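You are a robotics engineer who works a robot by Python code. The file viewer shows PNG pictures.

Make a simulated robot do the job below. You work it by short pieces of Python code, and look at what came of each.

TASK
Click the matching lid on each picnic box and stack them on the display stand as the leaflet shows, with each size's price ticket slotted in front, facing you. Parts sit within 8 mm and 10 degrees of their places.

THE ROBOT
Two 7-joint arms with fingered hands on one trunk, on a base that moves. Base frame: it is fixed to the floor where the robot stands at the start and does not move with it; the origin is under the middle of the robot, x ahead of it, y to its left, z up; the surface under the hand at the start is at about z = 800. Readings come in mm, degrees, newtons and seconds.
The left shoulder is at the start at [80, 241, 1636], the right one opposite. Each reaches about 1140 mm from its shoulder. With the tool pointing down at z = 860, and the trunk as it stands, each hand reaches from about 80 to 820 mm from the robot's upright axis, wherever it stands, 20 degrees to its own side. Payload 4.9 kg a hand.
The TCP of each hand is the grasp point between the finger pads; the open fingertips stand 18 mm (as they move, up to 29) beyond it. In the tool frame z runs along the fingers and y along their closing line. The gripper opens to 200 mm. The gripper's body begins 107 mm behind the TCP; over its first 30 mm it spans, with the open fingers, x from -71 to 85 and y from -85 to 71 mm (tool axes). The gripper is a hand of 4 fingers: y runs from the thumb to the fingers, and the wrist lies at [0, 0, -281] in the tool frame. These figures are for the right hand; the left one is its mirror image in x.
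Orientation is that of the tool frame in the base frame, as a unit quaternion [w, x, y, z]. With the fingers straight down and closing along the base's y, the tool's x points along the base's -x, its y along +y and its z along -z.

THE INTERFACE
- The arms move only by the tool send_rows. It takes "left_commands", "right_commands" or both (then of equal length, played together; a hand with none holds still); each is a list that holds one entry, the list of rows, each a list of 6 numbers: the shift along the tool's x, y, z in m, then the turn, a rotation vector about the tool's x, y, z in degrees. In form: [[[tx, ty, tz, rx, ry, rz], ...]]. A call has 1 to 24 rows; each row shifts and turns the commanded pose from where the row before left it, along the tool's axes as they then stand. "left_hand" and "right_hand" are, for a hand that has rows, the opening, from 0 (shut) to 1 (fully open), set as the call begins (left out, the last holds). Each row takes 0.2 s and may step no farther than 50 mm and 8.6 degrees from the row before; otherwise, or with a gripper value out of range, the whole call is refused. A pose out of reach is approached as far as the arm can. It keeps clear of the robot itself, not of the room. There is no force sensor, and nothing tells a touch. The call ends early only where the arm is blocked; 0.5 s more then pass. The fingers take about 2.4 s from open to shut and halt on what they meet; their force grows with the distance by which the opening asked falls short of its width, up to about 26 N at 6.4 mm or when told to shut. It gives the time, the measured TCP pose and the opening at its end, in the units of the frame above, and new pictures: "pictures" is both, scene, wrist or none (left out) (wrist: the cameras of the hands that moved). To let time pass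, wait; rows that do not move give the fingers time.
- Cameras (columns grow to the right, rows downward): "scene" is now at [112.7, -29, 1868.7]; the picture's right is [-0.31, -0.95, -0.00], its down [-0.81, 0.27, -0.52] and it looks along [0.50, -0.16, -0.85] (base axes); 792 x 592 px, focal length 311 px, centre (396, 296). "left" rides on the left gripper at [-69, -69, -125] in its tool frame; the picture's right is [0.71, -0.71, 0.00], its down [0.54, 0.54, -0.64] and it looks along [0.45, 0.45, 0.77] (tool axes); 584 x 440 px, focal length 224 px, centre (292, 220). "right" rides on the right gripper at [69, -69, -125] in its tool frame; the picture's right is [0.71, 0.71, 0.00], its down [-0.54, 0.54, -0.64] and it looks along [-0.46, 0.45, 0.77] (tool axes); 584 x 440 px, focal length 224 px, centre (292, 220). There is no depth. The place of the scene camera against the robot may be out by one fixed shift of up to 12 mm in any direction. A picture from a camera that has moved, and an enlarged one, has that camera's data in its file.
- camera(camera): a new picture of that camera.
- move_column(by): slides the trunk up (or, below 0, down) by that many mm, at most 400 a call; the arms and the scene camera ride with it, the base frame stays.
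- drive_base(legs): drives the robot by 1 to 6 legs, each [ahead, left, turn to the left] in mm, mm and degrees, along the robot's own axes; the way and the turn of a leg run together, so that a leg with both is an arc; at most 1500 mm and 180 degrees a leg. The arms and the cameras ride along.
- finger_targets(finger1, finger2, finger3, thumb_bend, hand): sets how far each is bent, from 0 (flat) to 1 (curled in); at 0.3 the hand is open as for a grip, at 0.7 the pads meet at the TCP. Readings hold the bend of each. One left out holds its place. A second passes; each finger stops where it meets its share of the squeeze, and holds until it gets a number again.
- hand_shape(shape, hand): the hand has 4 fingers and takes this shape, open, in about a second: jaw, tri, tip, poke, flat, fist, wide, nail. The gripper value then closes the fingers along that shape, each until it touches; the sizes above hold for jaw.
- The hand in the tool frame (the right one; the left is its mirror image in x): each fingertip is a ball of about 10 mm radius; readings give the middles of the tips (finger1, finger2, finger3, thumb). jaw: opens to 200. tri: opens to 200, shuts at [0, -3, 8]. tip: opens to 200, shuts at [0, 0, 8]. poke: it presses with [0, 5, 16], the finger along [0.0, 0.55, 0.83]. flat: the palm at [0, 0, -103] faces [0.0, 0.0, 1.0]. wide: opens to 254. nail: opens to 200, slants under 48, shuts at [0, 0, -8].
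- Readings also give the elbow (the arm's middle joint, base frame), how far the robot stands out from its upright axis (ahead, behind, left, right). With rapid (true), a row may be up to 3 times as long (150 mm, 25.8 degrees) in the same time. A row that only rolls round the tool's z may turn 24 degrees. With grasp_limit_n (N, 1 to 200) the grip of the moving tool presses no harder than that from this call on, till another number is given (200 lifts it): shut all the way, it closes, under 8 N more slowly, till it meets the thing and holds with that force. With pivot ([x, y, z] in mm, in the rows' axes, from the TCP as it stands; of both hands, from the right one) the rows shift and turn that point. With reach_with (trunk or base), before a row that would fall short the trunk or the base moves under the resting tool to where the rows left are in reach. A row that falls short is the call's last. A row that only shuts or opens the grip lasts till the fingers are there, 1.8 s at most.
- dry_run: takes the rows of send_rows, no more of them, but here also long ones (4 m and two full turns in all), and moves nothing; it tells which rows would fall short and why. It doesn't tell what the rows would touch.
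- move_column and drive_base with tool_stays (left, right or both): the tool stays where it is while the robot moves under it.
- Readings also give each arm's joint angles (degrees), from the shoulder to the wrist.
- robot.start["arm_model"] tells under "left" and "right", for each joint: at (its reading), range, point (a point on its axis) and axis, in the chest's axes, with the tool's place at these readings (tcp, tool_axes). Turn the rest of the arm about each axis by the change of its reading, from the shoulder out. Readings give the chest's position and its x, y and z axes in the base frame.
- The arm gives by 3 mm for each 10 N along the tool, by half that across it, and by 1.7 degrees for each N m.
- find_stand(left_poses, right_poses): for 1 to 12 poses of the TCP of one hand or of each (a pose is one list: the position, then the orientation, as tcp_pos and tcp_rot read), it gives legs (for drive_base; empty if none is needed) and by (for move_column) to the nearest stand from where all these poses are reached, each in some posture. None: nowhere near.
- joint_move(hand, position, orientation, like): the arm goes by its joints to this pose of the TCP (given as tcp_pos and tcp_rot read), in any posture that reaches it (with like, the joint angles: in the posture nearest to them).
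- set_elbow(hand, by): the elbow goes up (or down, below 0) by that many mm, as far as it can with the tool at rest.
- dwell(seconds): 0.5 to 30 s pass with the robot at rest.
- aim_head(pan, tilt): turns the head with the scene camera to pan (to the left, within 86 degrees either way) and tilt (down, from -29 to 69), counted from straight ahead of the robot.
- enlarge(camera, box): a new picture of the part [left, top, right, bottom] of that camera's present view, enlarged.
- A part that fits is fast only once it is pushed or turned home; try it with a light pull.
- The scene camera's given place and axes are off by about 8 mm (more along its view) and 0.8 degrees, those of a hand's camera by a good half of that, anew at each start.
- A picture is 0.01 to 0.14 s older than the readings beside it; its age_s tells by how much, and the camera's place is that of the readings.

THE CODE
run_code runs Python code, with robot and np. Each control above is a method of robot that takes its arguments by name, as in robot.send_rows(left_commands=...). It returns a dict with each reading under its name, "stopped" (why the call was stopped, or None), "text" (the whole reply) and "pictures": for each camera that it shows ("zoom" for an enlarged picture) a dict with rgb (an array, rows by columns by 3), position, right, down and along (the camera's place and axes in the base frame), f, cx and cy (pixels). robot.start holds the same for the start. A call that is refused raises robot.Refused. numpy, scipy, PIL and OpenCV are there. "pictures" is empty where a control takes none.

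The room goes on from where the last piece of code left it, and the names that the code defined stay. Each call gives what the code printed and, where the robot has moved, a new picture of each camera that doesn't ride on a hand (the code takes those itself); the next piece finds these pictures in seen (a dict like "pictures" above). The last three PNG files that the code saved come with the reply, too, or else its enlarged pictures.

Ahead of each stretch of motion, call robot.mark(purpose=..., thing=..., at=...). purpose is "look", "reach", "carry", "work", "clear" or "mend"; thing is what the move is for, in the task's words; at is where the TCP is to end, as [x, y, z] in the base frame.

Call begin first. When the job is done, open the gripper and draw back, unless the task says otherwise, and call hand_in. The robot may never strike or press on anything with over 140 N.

Request:
begin()

```text
The code runs in /workdir/runs/start0.
time_s: 0.0
left_tcp_pos: [584.3, -53.6, 1079.1]
left_tcp_rot: [-0.001, 0.001, 1.0, 0.001]
left_grip_width: 200.0
left_shape: jaw
left_bend: [0.3, 0.3, 0.3, 0.3]
left_fingertips: [[-110.6, -0.4, 7.7], [0.7, 109.6, 8.0], [109.8, -0.3, 7.7], [0.7, -110.8, 8.7]]
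left_joint angles: [-27.4, 19.4, -3.6, 95.1, 1.3, -114.3, 121.4]
left_elbow: [244.5, 152.8, 1225.1]
right_tcp_pos: [484.6, -654.1, 1029.8]
right_tcp_rot: [-0.001, 0.001, 1.0, 0.001]
right_grip_width: 200.1
right_shape: jaw
right_bend: [0.3, 0.3, 0.3, 0.3]
right_fingertips: [[109.4, -0.7, 7.5], [-0.8, 109.9, 8.6], [-108.8, 0.0, 8.5], [-0.4, -109.9, 6.8]]
right_joint angles: [50.7, 16.8, -6.3, 92.0, 2.0, -108.6, -134.0]
right_elbow: [190.2, -370.2, 1218.4]
trunk travel left (down, up): [-654.0, 186.0]
robot x, y, heading: [0.9, 1.3, -0.0]
stands out: [706.0, 300.0, 343.0, 774.0]
chest position: [6.5, -3.6, 1635.8]
chest axes: [[1.0, 0.0, -0.0034], [0.0, 1.0, 0.0022], [0.0034, -0.0022, 1.0]]
head pan, tilt: [-18.1, 58.3]
at 0 s; pictures: scene
```

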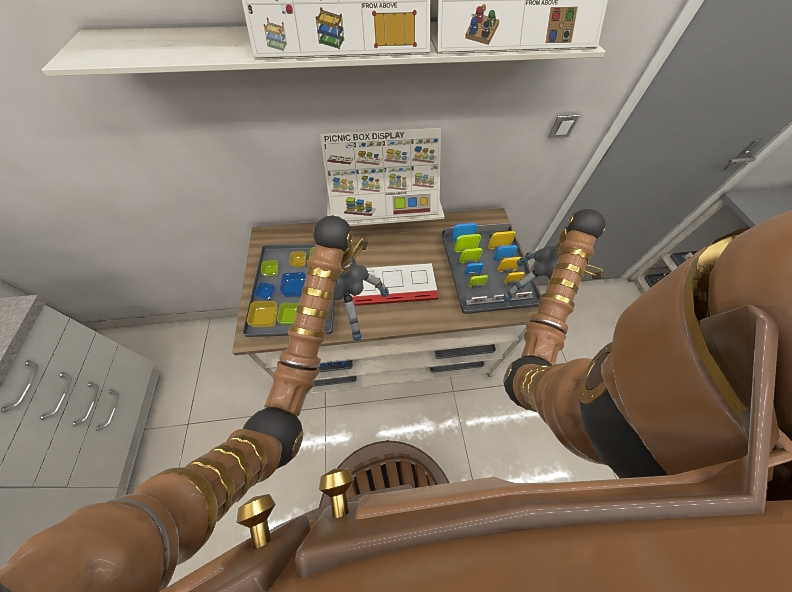

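```python
from PIL import Image
import json
print({k:v for k,v in robot.start.items() if k not in ('pictures','text')})
def save(p,name):
    Image.fromarray(p['rgb']).save(name)
Z={}
for n,b in dict(leaf=[315,125,450,225],tr=[235,235,355,345],lids=[435,215,555,320]).items():
    r=robot.enlarge(camera='scene',box=b)
    Z[n]=r['pictures']['zoom']
    print({k:v for k,v in Z[n].items() if k!='rgb'}, Z[n]['rgb'].shape)
    save(Z[n],n+'.png')
```

```text
{'stopped': None, 'time_s': 0.0, 'left_tcp_pos': [584.3, -53.6, 1079.1], 'left_tcp_rot': [-0.001, 0.001, 1.0, 0.001], 'left_grip_width': 200.0, 'left_shape': 'jaw', 'left_bend': [0.3, 0.3, 0.3, 0.3], 'left_fingertips': [[-110.6, -0.4, 7.7], [0.7, 109.6, 8.0], [109.8, -0.3, 7.7], [0.7, -110.8, 8.7]], 'left_joint angles': [-27.4, 19.4, -3.6, 95.1, 1.3, -114.3, 121.4], 'left_elbow': [244.5, 152.8, 1225.1], 'right_tcp_pos': [484.6, -654.1, 1029.8], 'right_tcp_rot': [-0.001, 0.001, 1.0, 0.001], 'right_grip_width': 200.1, 'right_shape': 'jaw', 'right_bend': [0.3, 0.3, 0.3, 0.3], 'right_fingertips': [[109.4, -0.7, 7.5], [-0.8, 109.9, 8.6], [-108.8, 0.0, 8.5], [-0.4, -109.9, 6.8]], 'right_joint angles': [50.7, 16.8, -6.3, 92.0, 2.0, -108.6, -134.0], 'right_elbow': [190.2, -370.2, 1218.4], 'trunk travel left (down, up)': [-654.0, 186.0], 'robot x, y, heading': [0.9, 1.3, -0.0], 'stands out': [706.0, 300.0, 343.0, 774.0], 'chest position': [6.5, -3.6, 1635.8], 'chest axes': [[1.0, 0.0, -0.0034], [0.0, 1.0, 0.0022], [0.0034, -0.0022, 1.0]], 'head pan, tilt': [-18.1, 58.3], 'arm_model': {'left': {'at': [-27.44, 19.37, -3.59, 95.1, 1.3, -114.27, 121.37], 'range': [[-107.0, 107.0], [-66.0, 124.0], [-147.0, 147.0], [2.0, 147.0], [-164.0, 164.0], [-115.0, 115.0], [-172.0, 172.0]], 'point': [[74.1, 244.7, 110.2], [74.5, 244.5, -0.1], [114.4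, 223.7, -126.5], [240.9, 155.0, -407.6], [358.6, 84.3, -390.1], [576.5, -48.5, -273.0], [576.9, -48.7, -343.0]], 'axis': [[-0.0034, 0.0022, 1.0], [-0.4609, -0.8875, 0.0004], [-0.2975, 0.1549, 0.9421], [-0.5123, -0.8585, -0.0206], [-0.776, 0.4731, -0.4171], [-0.5205, -0.8539, -0.0001], [-0.0057, 0.0034, 1.0]], 'slides': [False, False, False, False, False, False, False], 'tcp': [578.1, -49.4, -553.7], 'tool_axes': [[-1.0, -0.0001, -0.0057], [0.0, 1.0, -0.0034], [0.0057, -0.0034, -1.0]]}, 'right': {'at': [50.65, 16.84, -6.27, 92.0, 1.95, -108.6, -134.01], 'range': [[-107.0, 107.0], [-66.0, 124.0], [-147.0, 147.0], [2.0, 147.0], [-164.0, 164.0], [-115.0, 115.0], [-172.0, 172.0]], 'point': [[74.1, -237.2, 111.2], [74.5, -237.4, 0.9], [99.6, -267.7, -127.3], [186.5, -366.1, -414.5], [285.0, -463.3, -410.7], [475.8, -647.9, -319.5], [476.2, -648.1, -389.5]], 'axis': [[0.0034, -0.0022, -1.0], [-0.7733, -0.634, -0.0012], [0.1869, -0.2261, -0.956], [-0.7026, -0.711, 0.0308], [0.6797, -0.6576, 0.3249], [-0.695, -0.7191, -0.0014], [0.0055, -0.0033, -1.0]], 'slides': [False, False, False, False, False, False, False], 'tcp': [477.4, -648.8, -600.2], 'tool_axes': [[-1.0, 0.0001, -0.0055], [0.0002, 1.0, -0.0033], [0.0055, -0.0033, -1.0]]}}}
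{'position': array([ 112.7,  -29. , 1868.7]), 'right': array([-0.3102, -0.9507, -0.001 ]), 'down': array([-0.8109,  0.2651, -0.5217]), 'along': array([ 0.4963, -0.161 , -0.8531]), 'f': 1826.8, 'cx': 475.2, 'cy': 1005.9, 'age_s': 0.032} (592, 792, 3)
{'position': array([ 112.7,  -29. , 1868.7]), 'right': array([-0.3102, -0.9507, -0.001 ]), 'down': array([-0.8109,  0.2651, -0.5217]), 'along': array([ 0.4963, -0.161 , -0.8531]), 'f': 1675.8, 'cx': 939.6, 'cy': 328.3, 'age_s': 0.032} (592, 792, 3)
{'position': array([ 112.7,  -29. , 1868.7]), 'right': array([-0.3102, -0.9507, -0.001 ]), 'down': array([-0.8109,  0.2651, -0.5217]), 'along': array([ 0.4963, -0.161 , -0.8531]), 'f': 1755.6, 'cx': -162.2, 'cy': 456.7, 'age_s': 0.032} (592, 792, 3)
at 0 s; pictures: leaf.png, tr.png, lids.png
```

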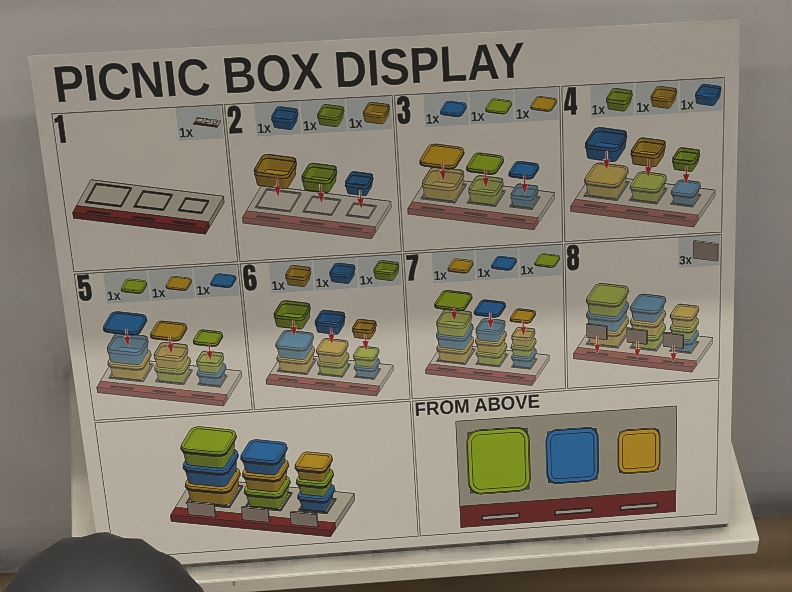

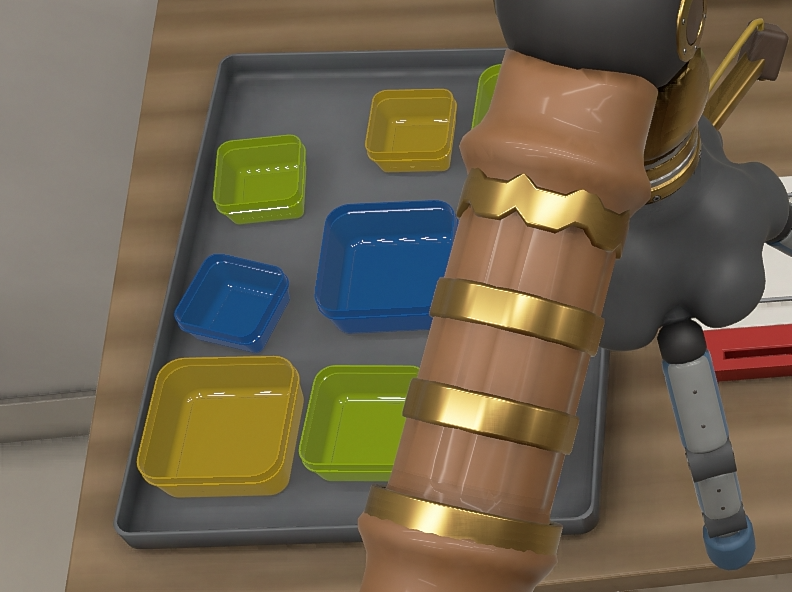

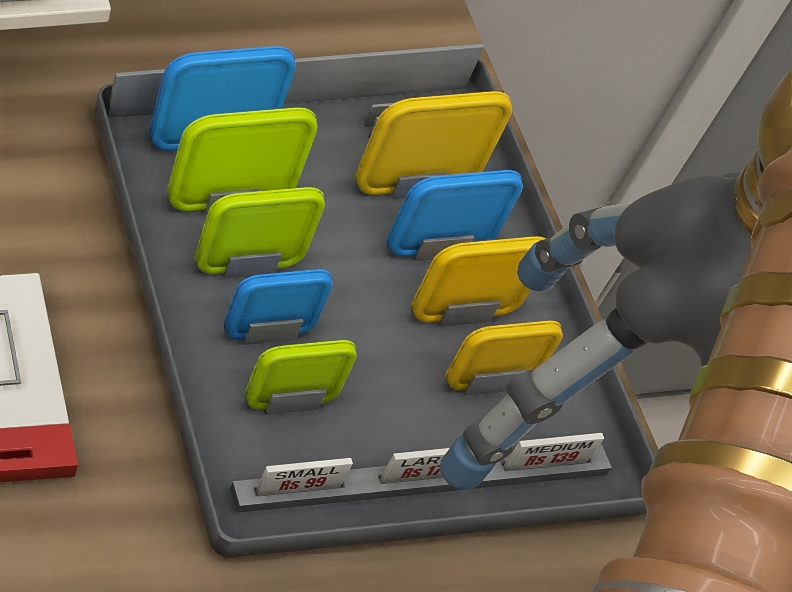

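```python
L0=robot.camera(camera='left')['pictures']['left']
R0=robot.camera(camera='right')['pictures']['right']
for p in (L0,R0): print({k:v for k,v in p.items() if k!='rgb'})
Image.fromarray(L0['rgb']).resize((1168,880),Image.LANCZOS).save('l.png')
Image.fromarray(R0['rgb']).resize((1168,880),Image.LANCZOS).save('r.png')
r=robot.enlarge(camera='scene',box=[335,245,455,335]); Z['stand']=r['pictures']['zoom']; save(Z['stand'],'stand.png')
```

```text
{'position': array([ 655.6, -123.3, 1203.3]), 'right': array([-0.7069, -0.7073, -0.0013]), 'down': array([-0.542 ,  0.5404,  0.6436]), 'along': array([-0.4545,  0.4557, -0.7653]), 'f': 224.5, 'cx': 292.0, 'cy': 220.0, 'age_s': 0.025}
{'position': array([ 415.1, -723.3, 1153.9]), 'right': array([-0.7069,  0.7073,  0.0018]), 'down': array([0.5422, 0.5404, 0.6434]), 'along': array([ 0.4542,  0.4558, -0.7655]), 'f': 224.5, 'cx': 292.0, 'cy': 220.0, 'age_s': 0.045}
at 0 s; pictures: l.png, r.png, stand.png
```

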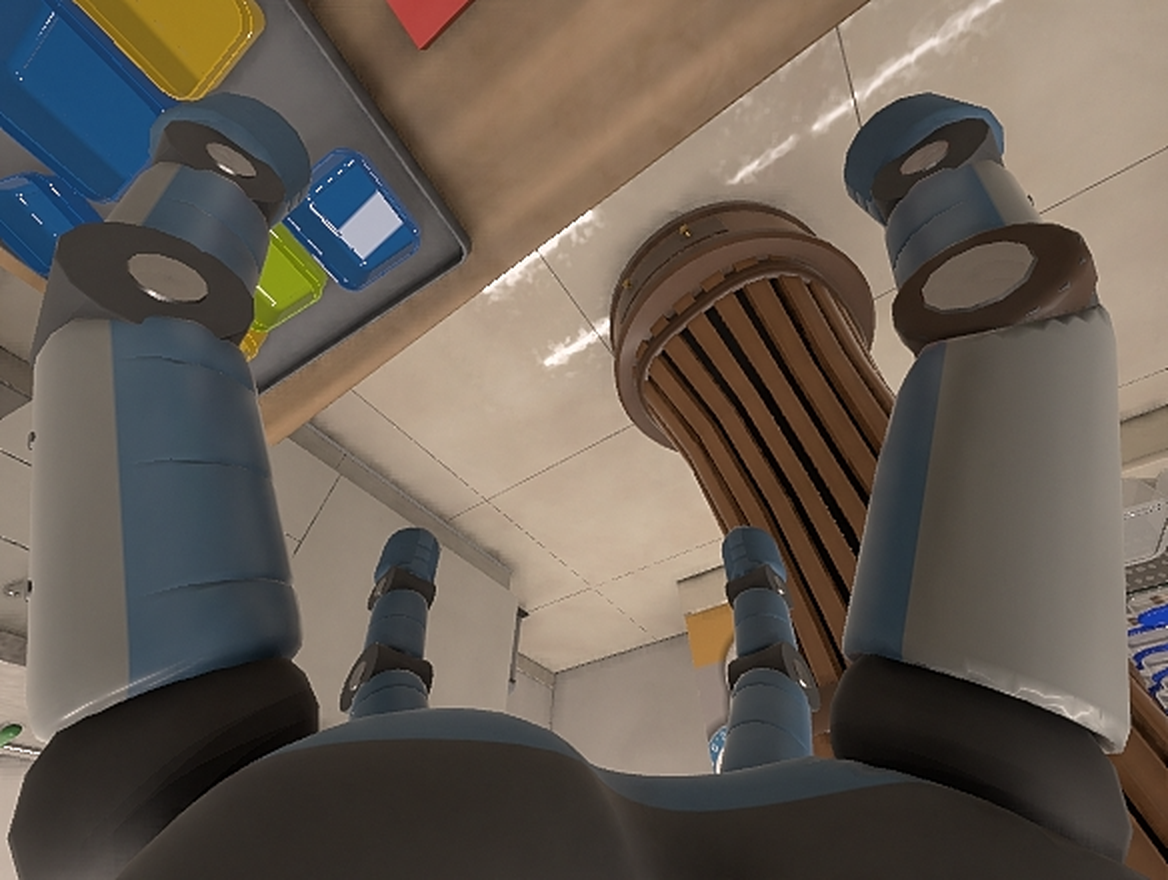

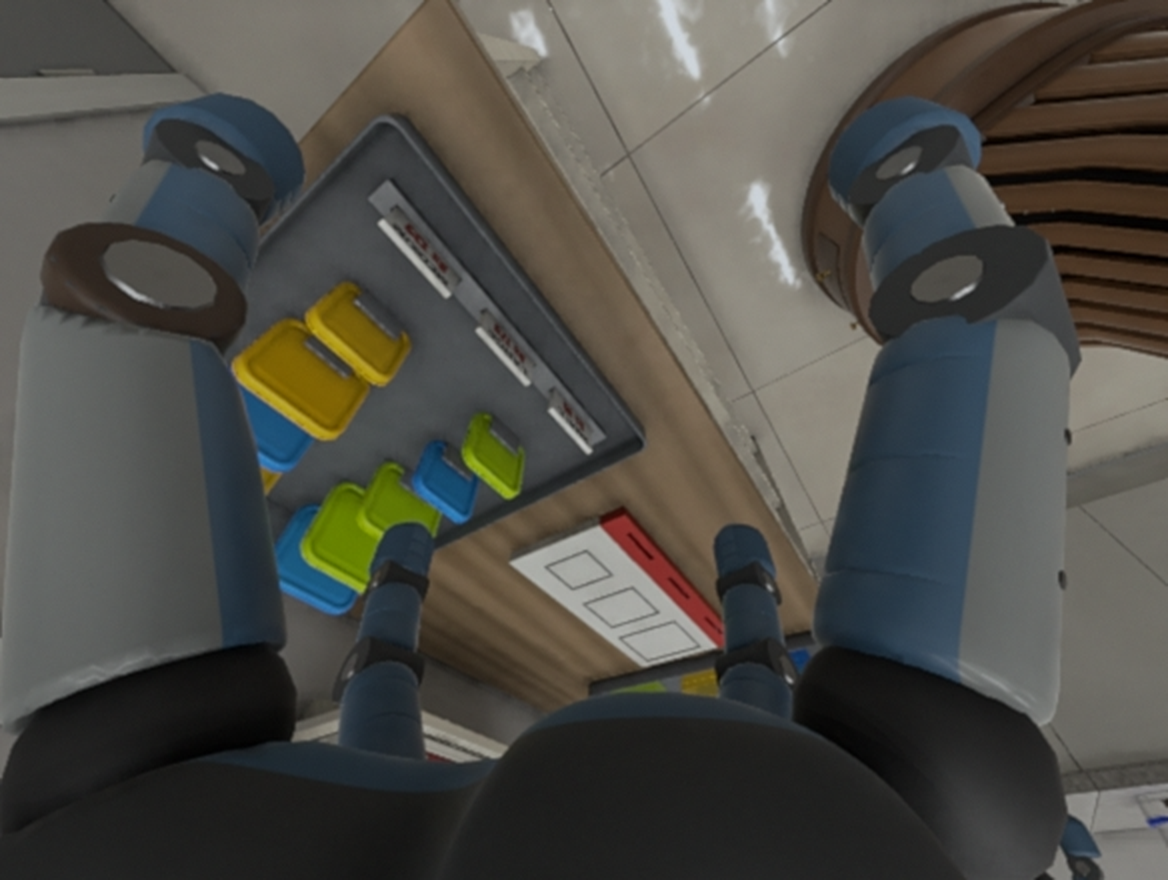

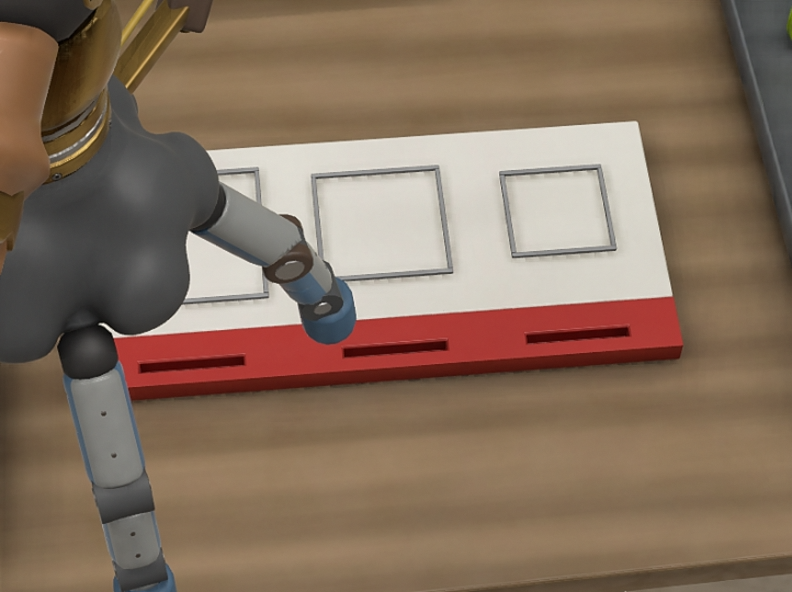

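```python
import cv2
from scipy.spatial.transform import Rotation as Rot
np.set_printoptions(precision=1,suppress=True,linewidth=160)
def ray(p,u,v):
    d=np.array(p['along'])+np.array(p['right'])*(u-p['cx'])/p['f']+np.array(p['down'])*(v-p['cy'])/p['f']
    return np.array(p['position'],float),d/np.linalg.norm(d)
def onz(p,u,v,z):
    o,d=ray(p,u,v); return o+d*(z-o[2])/d[2]
def proj(p,X):
    X=np.atleast_2d(X)-np.array(p['position']); a=X@np.array(p['along'])
    return np.c_[p['cx']+p['f']*(X@np.array(p['right']))/a,p['cy']+p['f']*(X@np.array(p['down']))/a]
def tri(obs):
    A=np.zeros((3,3));b=np.zeros(3);rs=[]
    for p,u,v in obs:
        o,d=ray(p,u,v);M=np.eye(3)-np.outer(d,d);A+=M;b+=M@o;rs.append((o,M))
    X=np.linalg.solve(A,b); return X,[round(float(np.linalg.norm(M@(X-o))),1) for o,M in rs]
S=Z['stand']
for n,uv in dict(br=(638,122),fr=(683,346),sm_bl=(500,171),sm_br=(601,165),sm_fr=(616,250),sm_fl=(512,257),m_bl=(311,174),m_br=(439,166),m_fr=(453,273),l_br=(259,168),l_fr=(269,298),s3a=(526,334),s3b=(629,327),s2a=(343,348),s2b=(447,341),s1a=(139,362),s1b=(245,355)).items():
    print(n,onz(S,*uv,815))
print('tri', tri([(S,638,122),(R0,511/2,561/2)]), tri([(S,683,346),(R0,623/2,508/2)]))
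T=Z['tr']
for n,uv in dict(yl=(220,415),gm=(370,415),bs=(232,297),gs=(260,172),ys=(411,123),bl=(390,260),tfl=(117,535),tbl=(222,55),tfr=(603,520)).items():
    print(n,onz(T,*uv,840))
for n,b in dict(a=[448,220,508,290],b=[330,185,440,222]).items():
    r=robot.enlarge(camera='scene',box=b); Z[n]=r['pictures']['zoom']; save(Z[n],n+'.png')
r=robot.enlarge(camera='right',box=[100,80,330,310]); Z['r']=r['pictures']['zoom']; save(Z['r'],'r.png')
```

```text
br [ 831.8 -421.9  815. ]
fr [ 666.3 -385.8  815. ]
sm_bl [ 822.8 -324.5  815. ]
sm_br [ 807.2 -387.   815. ]
sm_fr [ 743.6 -372.6  815. ]
sm_fl [ 758.7 -309.7  815. ]
m_bl [ 857.8 -209.9  815. ]
m_br [ 838.5 -289.   815. ]
m_fr [ 758.9 -271.3  815. ]
l_br [ 872.5 -179.9  815. ]
l_fr [ 776.5 -158.7  815. ]
s3a [ 703.6 -298.9  815. ]
s3b [ 688.9 -359.8  815. ]
s2a [ 728.5 -191.1  815. ]
s2b [ 713.7 -252.1  815. ]
s1a [757.1 -72.2 815. ]
s1b [ 742.  -133.8  815. ]
tri (array([ 845.9, -429.6,  796. ]), [0.9, 0.9]) (array([ 678.1, -394.3,  787.9]), [2.2, 2.2])
yl [799.8 276.2 840. ]
gm [767.3 176.6 840. ]
bs [896.7 258.4 840. ]
gs [1005.4  226.7  840. ]
ys [1017.   109.8  840. ]
bl [893.4 144.2 840. ]
tfl [728.1 350.6 840. ]
tbl [1133.1  242.9  840. ]
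tfr [637.8  39.  840. ]
at 0 s; pictures: a.png, b.png, r.png
```

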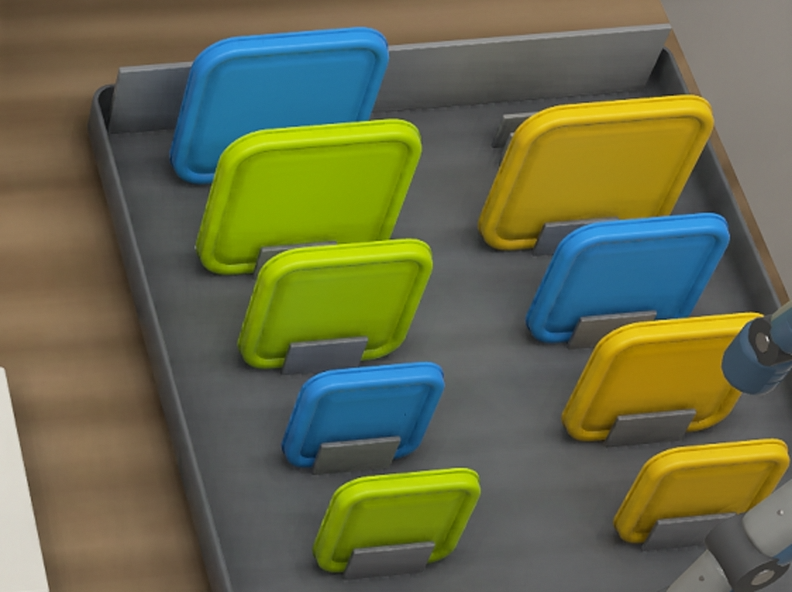

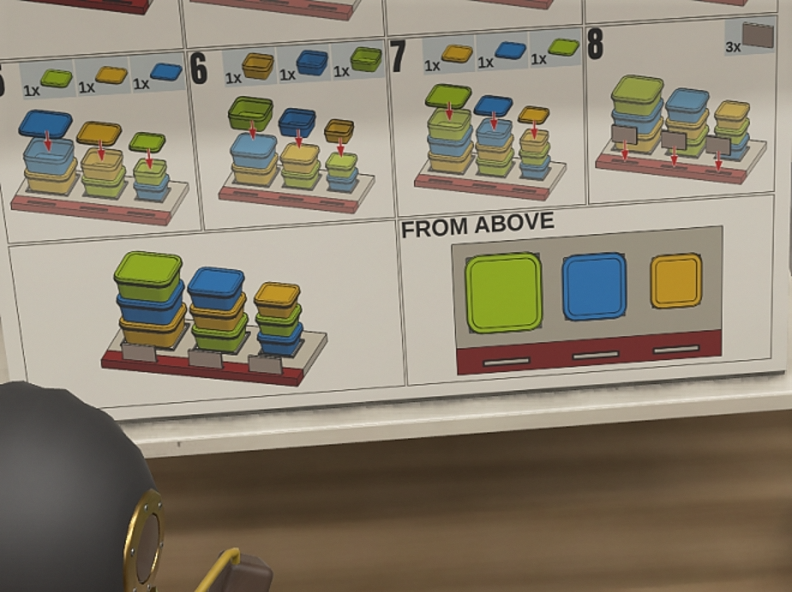

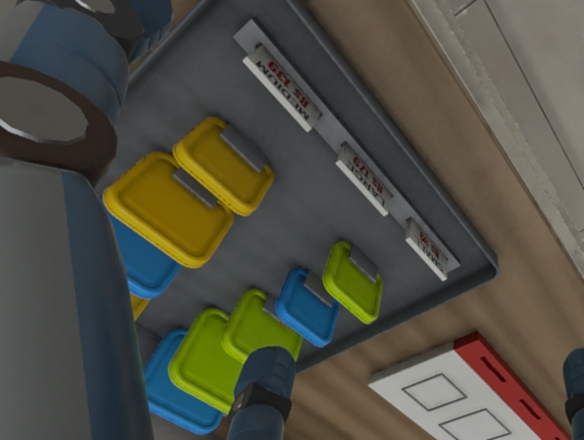

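```python
S0=robot.start['pictures']['scene']
a=onz(S,500,171,800);b=onz(S,138,362,800);c=onz(S,629,327,800); print('slot line',np.degrees(np.arctan2(*(b-c)[[0,1]])))
th=np.radians(-13.4); U=np.array([np.cos(th),np.sin(th),0]); V=np.array([-np.sin(th),np.cos(th),0])
def uv(X): X=np.array(X); return np.array([X@U,X@V,X[2]])
for n,(u,v,z) in dict(tfl=(233,350,790),tfr=(525,320,790),tbl=(252,227,790),tbr=(505,207,790),legl=(268,371,300),legr=(490,376,0),wall=(200,318,0),leaf_bl=(329,219,830),ledge=(443,219,820),base=(390,441,200),mid=(382,222,800)).items():
    print(n,uv(onz(S0,u,v,z)))
for z in (1400,1500,1550): print('shelf',z,uv(onz(S0,44,72,z)),uv(onz(S0,78,30,z)),uv(onz(S0,604,52,z)))
Ld=Z['lids']
for n,(u,v) in dict(gs=(298,408),bs=(272,340),gm=(250,275),gl=(232,207),bl=(210,148),ys=(498,388),ym=(468,320),bm=(443,256),yl=(420,193),tS=(300,492),tM=(550,468)).items(): print(n,uv(onz(Ld,u,v,795)))
for n,(u,v) in dict(s=(557,211),m=(383,222),l=(190,235)).items(): print(n,uv(onz(S,u,v,800)))
for n,(u,v) in dict(yl=(220,415),gm=(370,415),bs=(232,297),gs=(260,172),ys=(411,123),bl=(390,260)).items(): print(n,uv(onz(T,u,v,830)))
```

```text
slot line 13.339759572789724
tfl [591.4 561.  790. ]
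tfr [ 624.3 -544.1  790. ]
tbl [1208.4  588.9  790. ]
tbr [1241.4 -630.7  790. ]
legl [675.6 615.1 300. ]
legr [ 640.7 -616.2    0. ]
wall [1190.7 1239.1    0. ]
leaf_bl [1189.5  221.1  830. ]
ledge [1156.1 -305.2  820. ]
base [307.8  13.4 200. ]
mid [1180.3  -21.8  800. ]
shelf 1400 [1319.6 1015.3 1400. ] [1649.6 1054.8 1400. ] [1308.6 -804.9 1400. ]
shelf 1500 [1062.9  798.2 1500. ] [1322.5  829.3 1500. ] [1054.2 -633.6 1500. ]
shelf 1550 [ 934.5  689.7 1550. ] [1158.9  716.5 1550. ] [ 927. -548. 1550.]
gs [ 784.9 -392.2  795. ]
bs [ 846.2 -386.1  795. ]
gm [ 907.5 -382.   795. ]
gl [ 974.6 -381.5  795. ]
bl [1036. -376.  795.]
ys [ 790.1 -542.3  795. ]
ym [ 852.2 -536.8  795. ]
bm [ 913.3 -533.9  795. ]
yl [ 976.4 -532.2  795. ]
tS [ 714.9 -378.2  795. ]
tM [ 719.8 -560.3  795. ]
s [ 852.2 -159.5  800. ]
m [852.9 -48.7 800. ]
l [852.9  73.4 800. ]
yl [719.8 458.4 830. ]
gm [711.2 353.1 830. ]
bs [819.2 463.6 830. ]
gs [933.4 457.9 830. ]
ys [972.1 345.8 830. ]
bl [842.7 350.7 830. ]
at 0 s; pictures: none, as the robot has not moved
```

```python
def show(r,keys=None):
    for k,v in r.items():
        if k in('pictures','text','arm_model'): continue
        if keys is None or any(s in k for s in keys): print(k,':',v)
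robot.mark(purpose='reach',thing='picnic boxes, lids and display stand',at=[780,-280,1079])
r=robot.drive_base(legs=[[232,-78,-13.4]])
show(r); S1=r['pictures']['scene']; print({k:v for k,v in S1.items() if k!='rgb'})
```

```text
stopped : None
time_s : 2.6
left_tcp_pos : [776.6, -294.8, 1077.6]
left_tcp_rot : [-0.002, 0.117, 0.993, 0.001]
left_grip_width : 200.0
left_shape : jaw
left_bend : [0.3, 0.3, 0.3, 0.3]
left_fingertips : [[-110.6, -0.4, 7.7], [0.7, 109.6, 8.0], [109.8, -0.3, 7.7], [0.7, -110.8, 8.7]]
left_joint angles : [-27.4, 19.5, -3.6, 95.0, 1.3, -114.3, 121.4]
left_elbow : [495.2, -15.0, 1227.3]
right_tcp_pos : [538.4, -853.9, 1028.2]
right_tcp_rot : [-0.001, 0.117, 0.993, 0.002]
right_grip_width : 200.1
right_shape : jaw
right_bend : [0.3, 0.3, 0.3, 0.3]
right_fingertips : [[109.4, -0.7, 7.5], [-0.8, 109.9, 8.6], [-108.8, 0.0, 8.5], [-0.4, -109.9, 6.8]]
right_joint angles : [50.6, 17.0, -6.3, 91.8, 2.0, -108.6, -134.0]
right_elbow : [319.1, -506.0, 1221.8]
trunk travel left (down, up) : [-654.0, 186.0]
robot x, y, heading : [216.7, -103.5, -13.5]
stands out : [707.0, 300.0, 342.0, 775.0]
chest position : [225.6, -109.1, 1635.7]
chest axes : [[0.9721, -0.2343, -0.0042], [0.2344, 0.9721, 0.0026], [0.0034, -0.0035, 1.0]]
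head pan, tilt : [-18.1, 58.3]
{'position': array([ 323.8, -159.7, 1868.6]), 'right': array([-0.5, -0.9, -0. ]), 'down': array([-0.7,  0.4, -0.5]), 'along': array([ 0.4, -0.3, -0.9]), 'f': 311.4, 'cx': 396.0, 'cy': 296.0, 'age_s': 0.046}
at 3 s; pictures: scene
```

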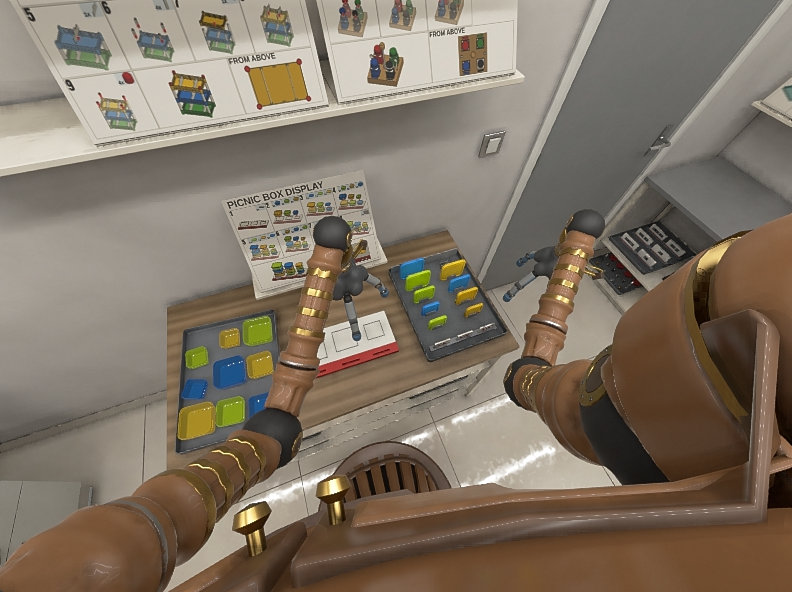

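```python
def zoom(cam,box,name=None):
    p=robot.enlarge(camera=cam,box=[int(round(x)) for x in box])['pictures']['zoom']
    if name: save(p,name+'.png')
    return p
Z['tr1']=zoom('scene',[160,305,300,410]); 
Z['tr1b']=zoom('scene',[160,355,300,460]); 
Z['tr1c']=zoom('scene',[140,305,340,455],'tr1c'); 
Z['ld1']=zoom('scene',[375,245,535,365],'ld1')
Z['st1']=zoom('scene',[290,295,422,394],'st1')
L1=robot.camera(camera='left')['pictures']['left']
R1=robot.camera(camera='right')['pictures']['right']
st1=r
```

```text
at 3 s; pictures: tr1c.png, ld1.png, st1.png
```

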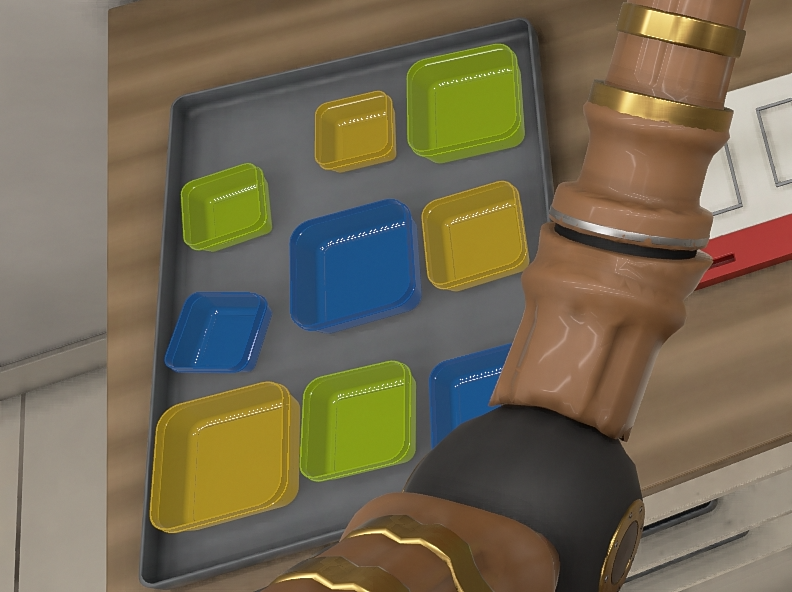

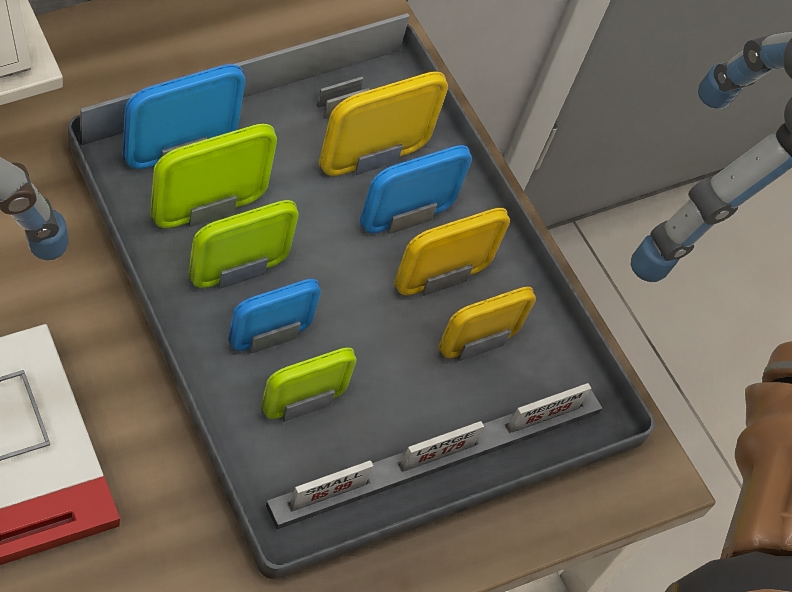

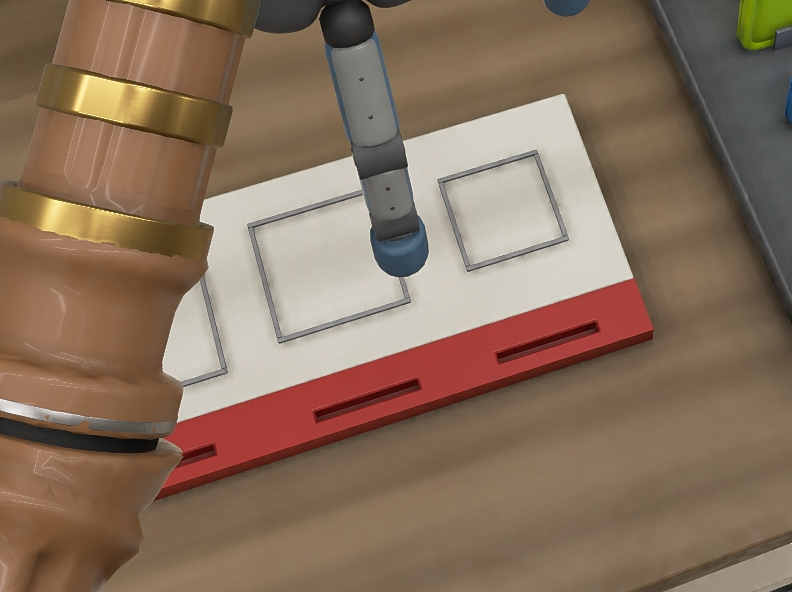

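```python
def big(p,name,k=2): Image.fromarray(p['rgb']).resize((p['rgb'].shape[1]*k,p['rgb'].shape[0]*k),Image.LANCZOS).save(name+'.png')
big(L1,'l');big(R1,'r')
```

```text
at 3 s; pictures: l.png, r.png
```

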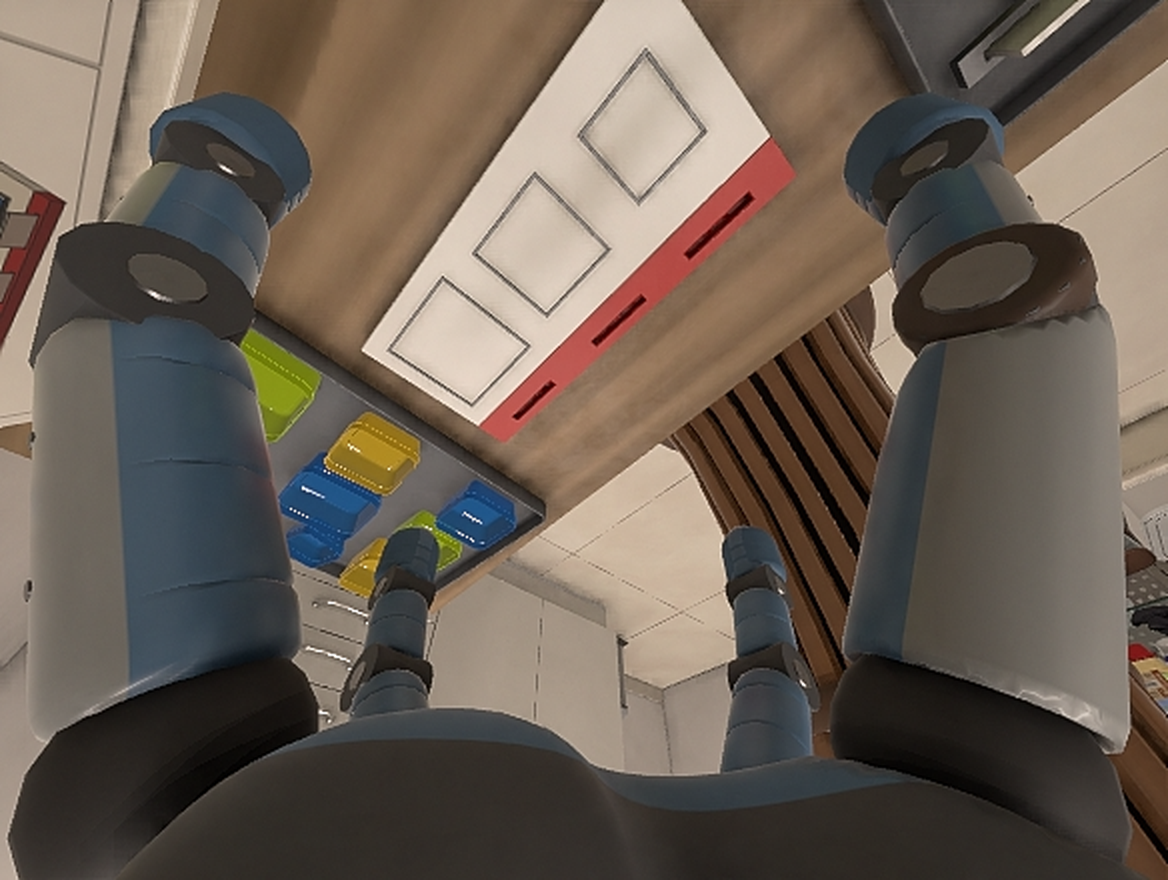

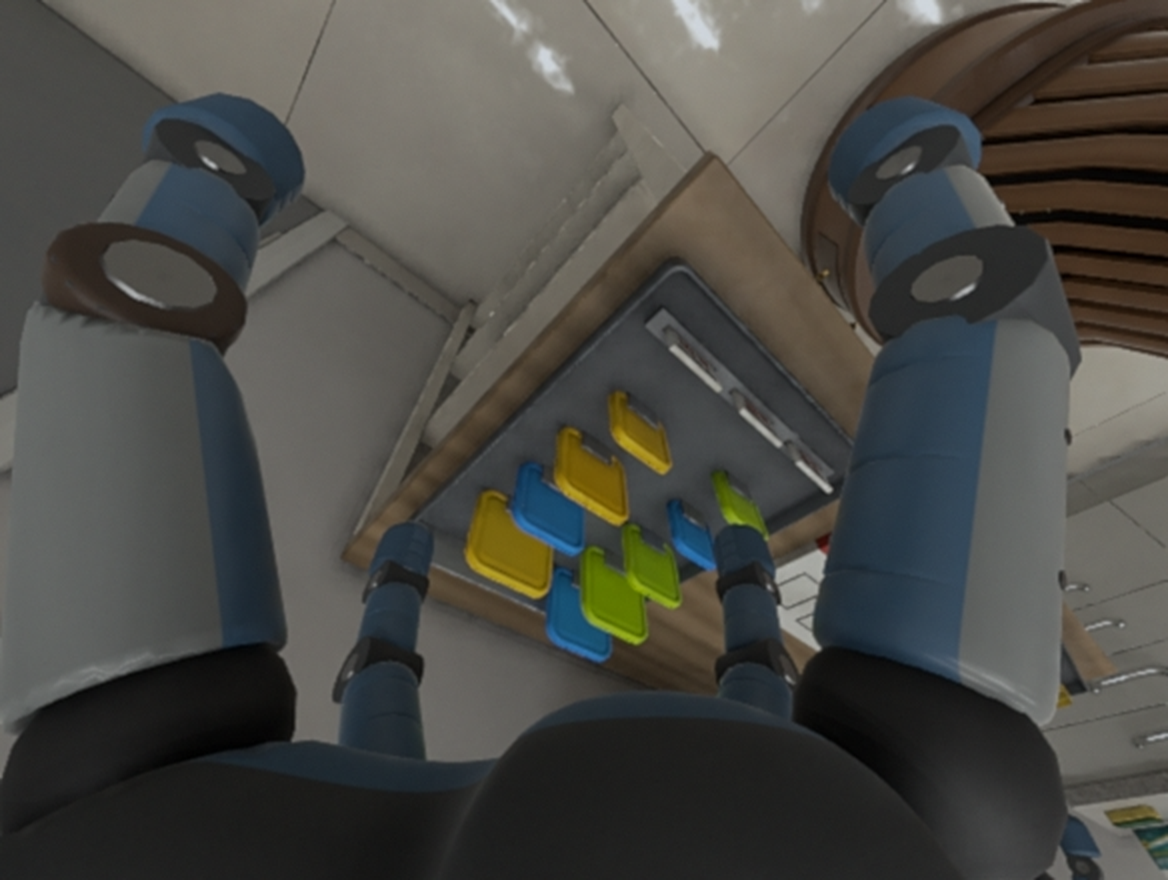

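```python
Z['L1a']=zoom('left',[270,10,410,140],'L1a')
Z['L1b']=zoom('left',[170,80,340,230],'L1b')
Z['L1c']=zoom('left',[110,160,290,295],'L1c')
print(Z['L1a']['rgb'].shape)
```

```text
(440, 584, 3)
at 3 s; pictures: L1a.png, L1b.png, L1c.png
```

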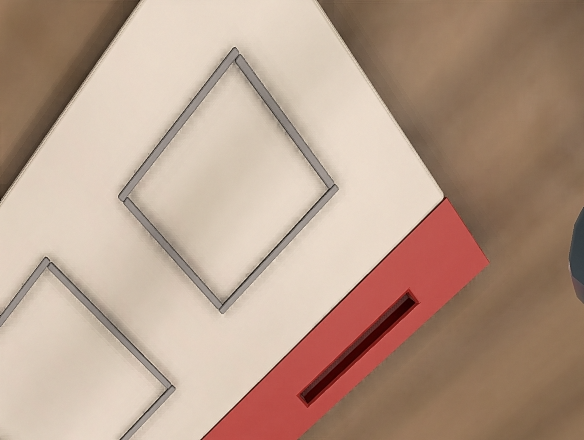

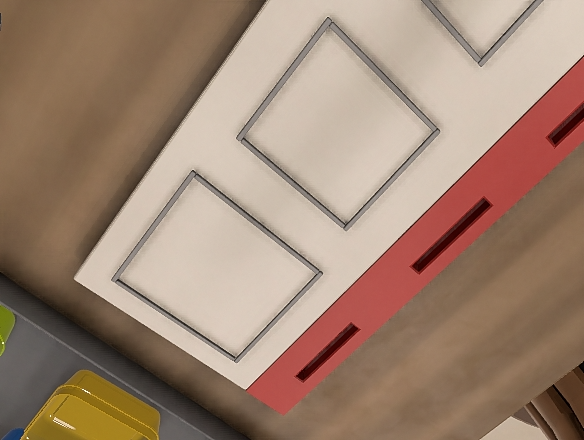

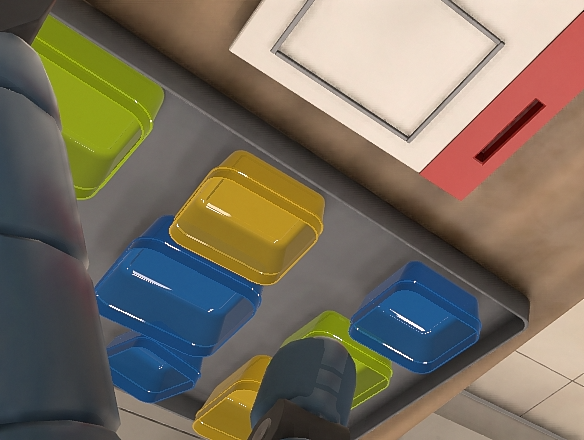

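```python
Z['R1a']=zoom('right',[225,185,365,335],'R1a')
Z['R1b']=zoom('right',[300,130,440,260],'R1b')
Z['ld1b']=zoom('scene',[395,250,485,318],'ld1b')
```

```text
at 3 s; pictures: R1a.png, R1b.png, ld1b.png
```

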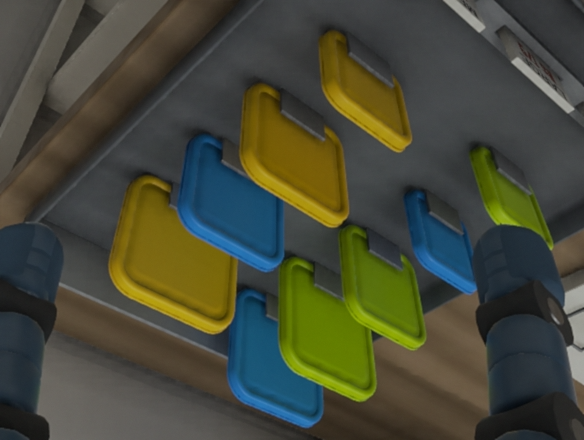

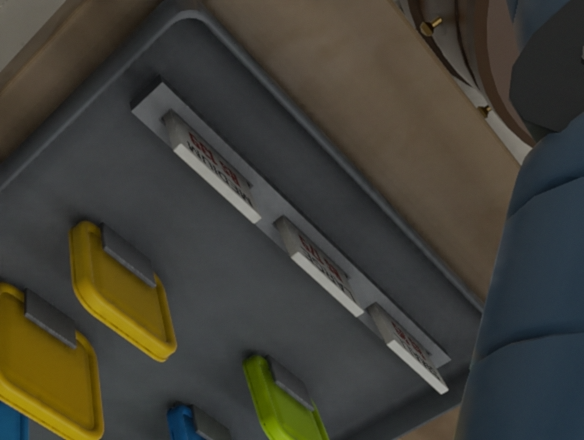

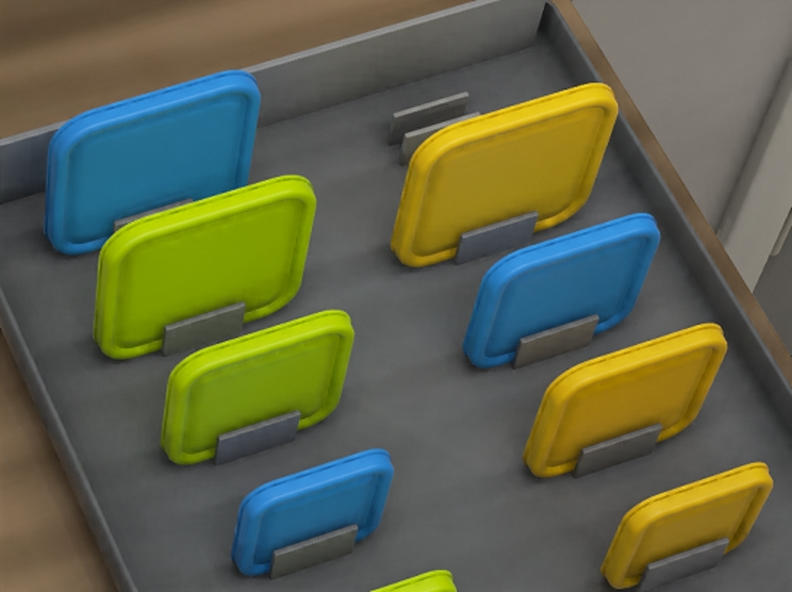

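```python
def mosaic(ims,cols,name):
    h=max(i.shape[0] for i in ims);w=max(i.shape[1] for i in ims)
    rows=(len(ims)+cols-1)//cols
    M=np.zeros((rows*h,cols*w,3),np.uint8)
    for k,i in enumerate(ims): M[(k//cols)*h:(k//cols)*h+i.shape[0],(k%cols)*w:(k%cols)*w+i.shape[1]]=i
    Image.fromarray(M).save(name+'.png')
FZ={}
for c in('left','right'):
    FZ[c]=[zoom(c,b) for b in ([10,40,186,173],[398,40,574,173],[130,250,276,360],[308,250,454,360])]
    mosaic([p['rgb'] for p in FZ[c]],2,'f'+c)
```

```text
at 3 s; pictures: fleft.png, fright.png
```

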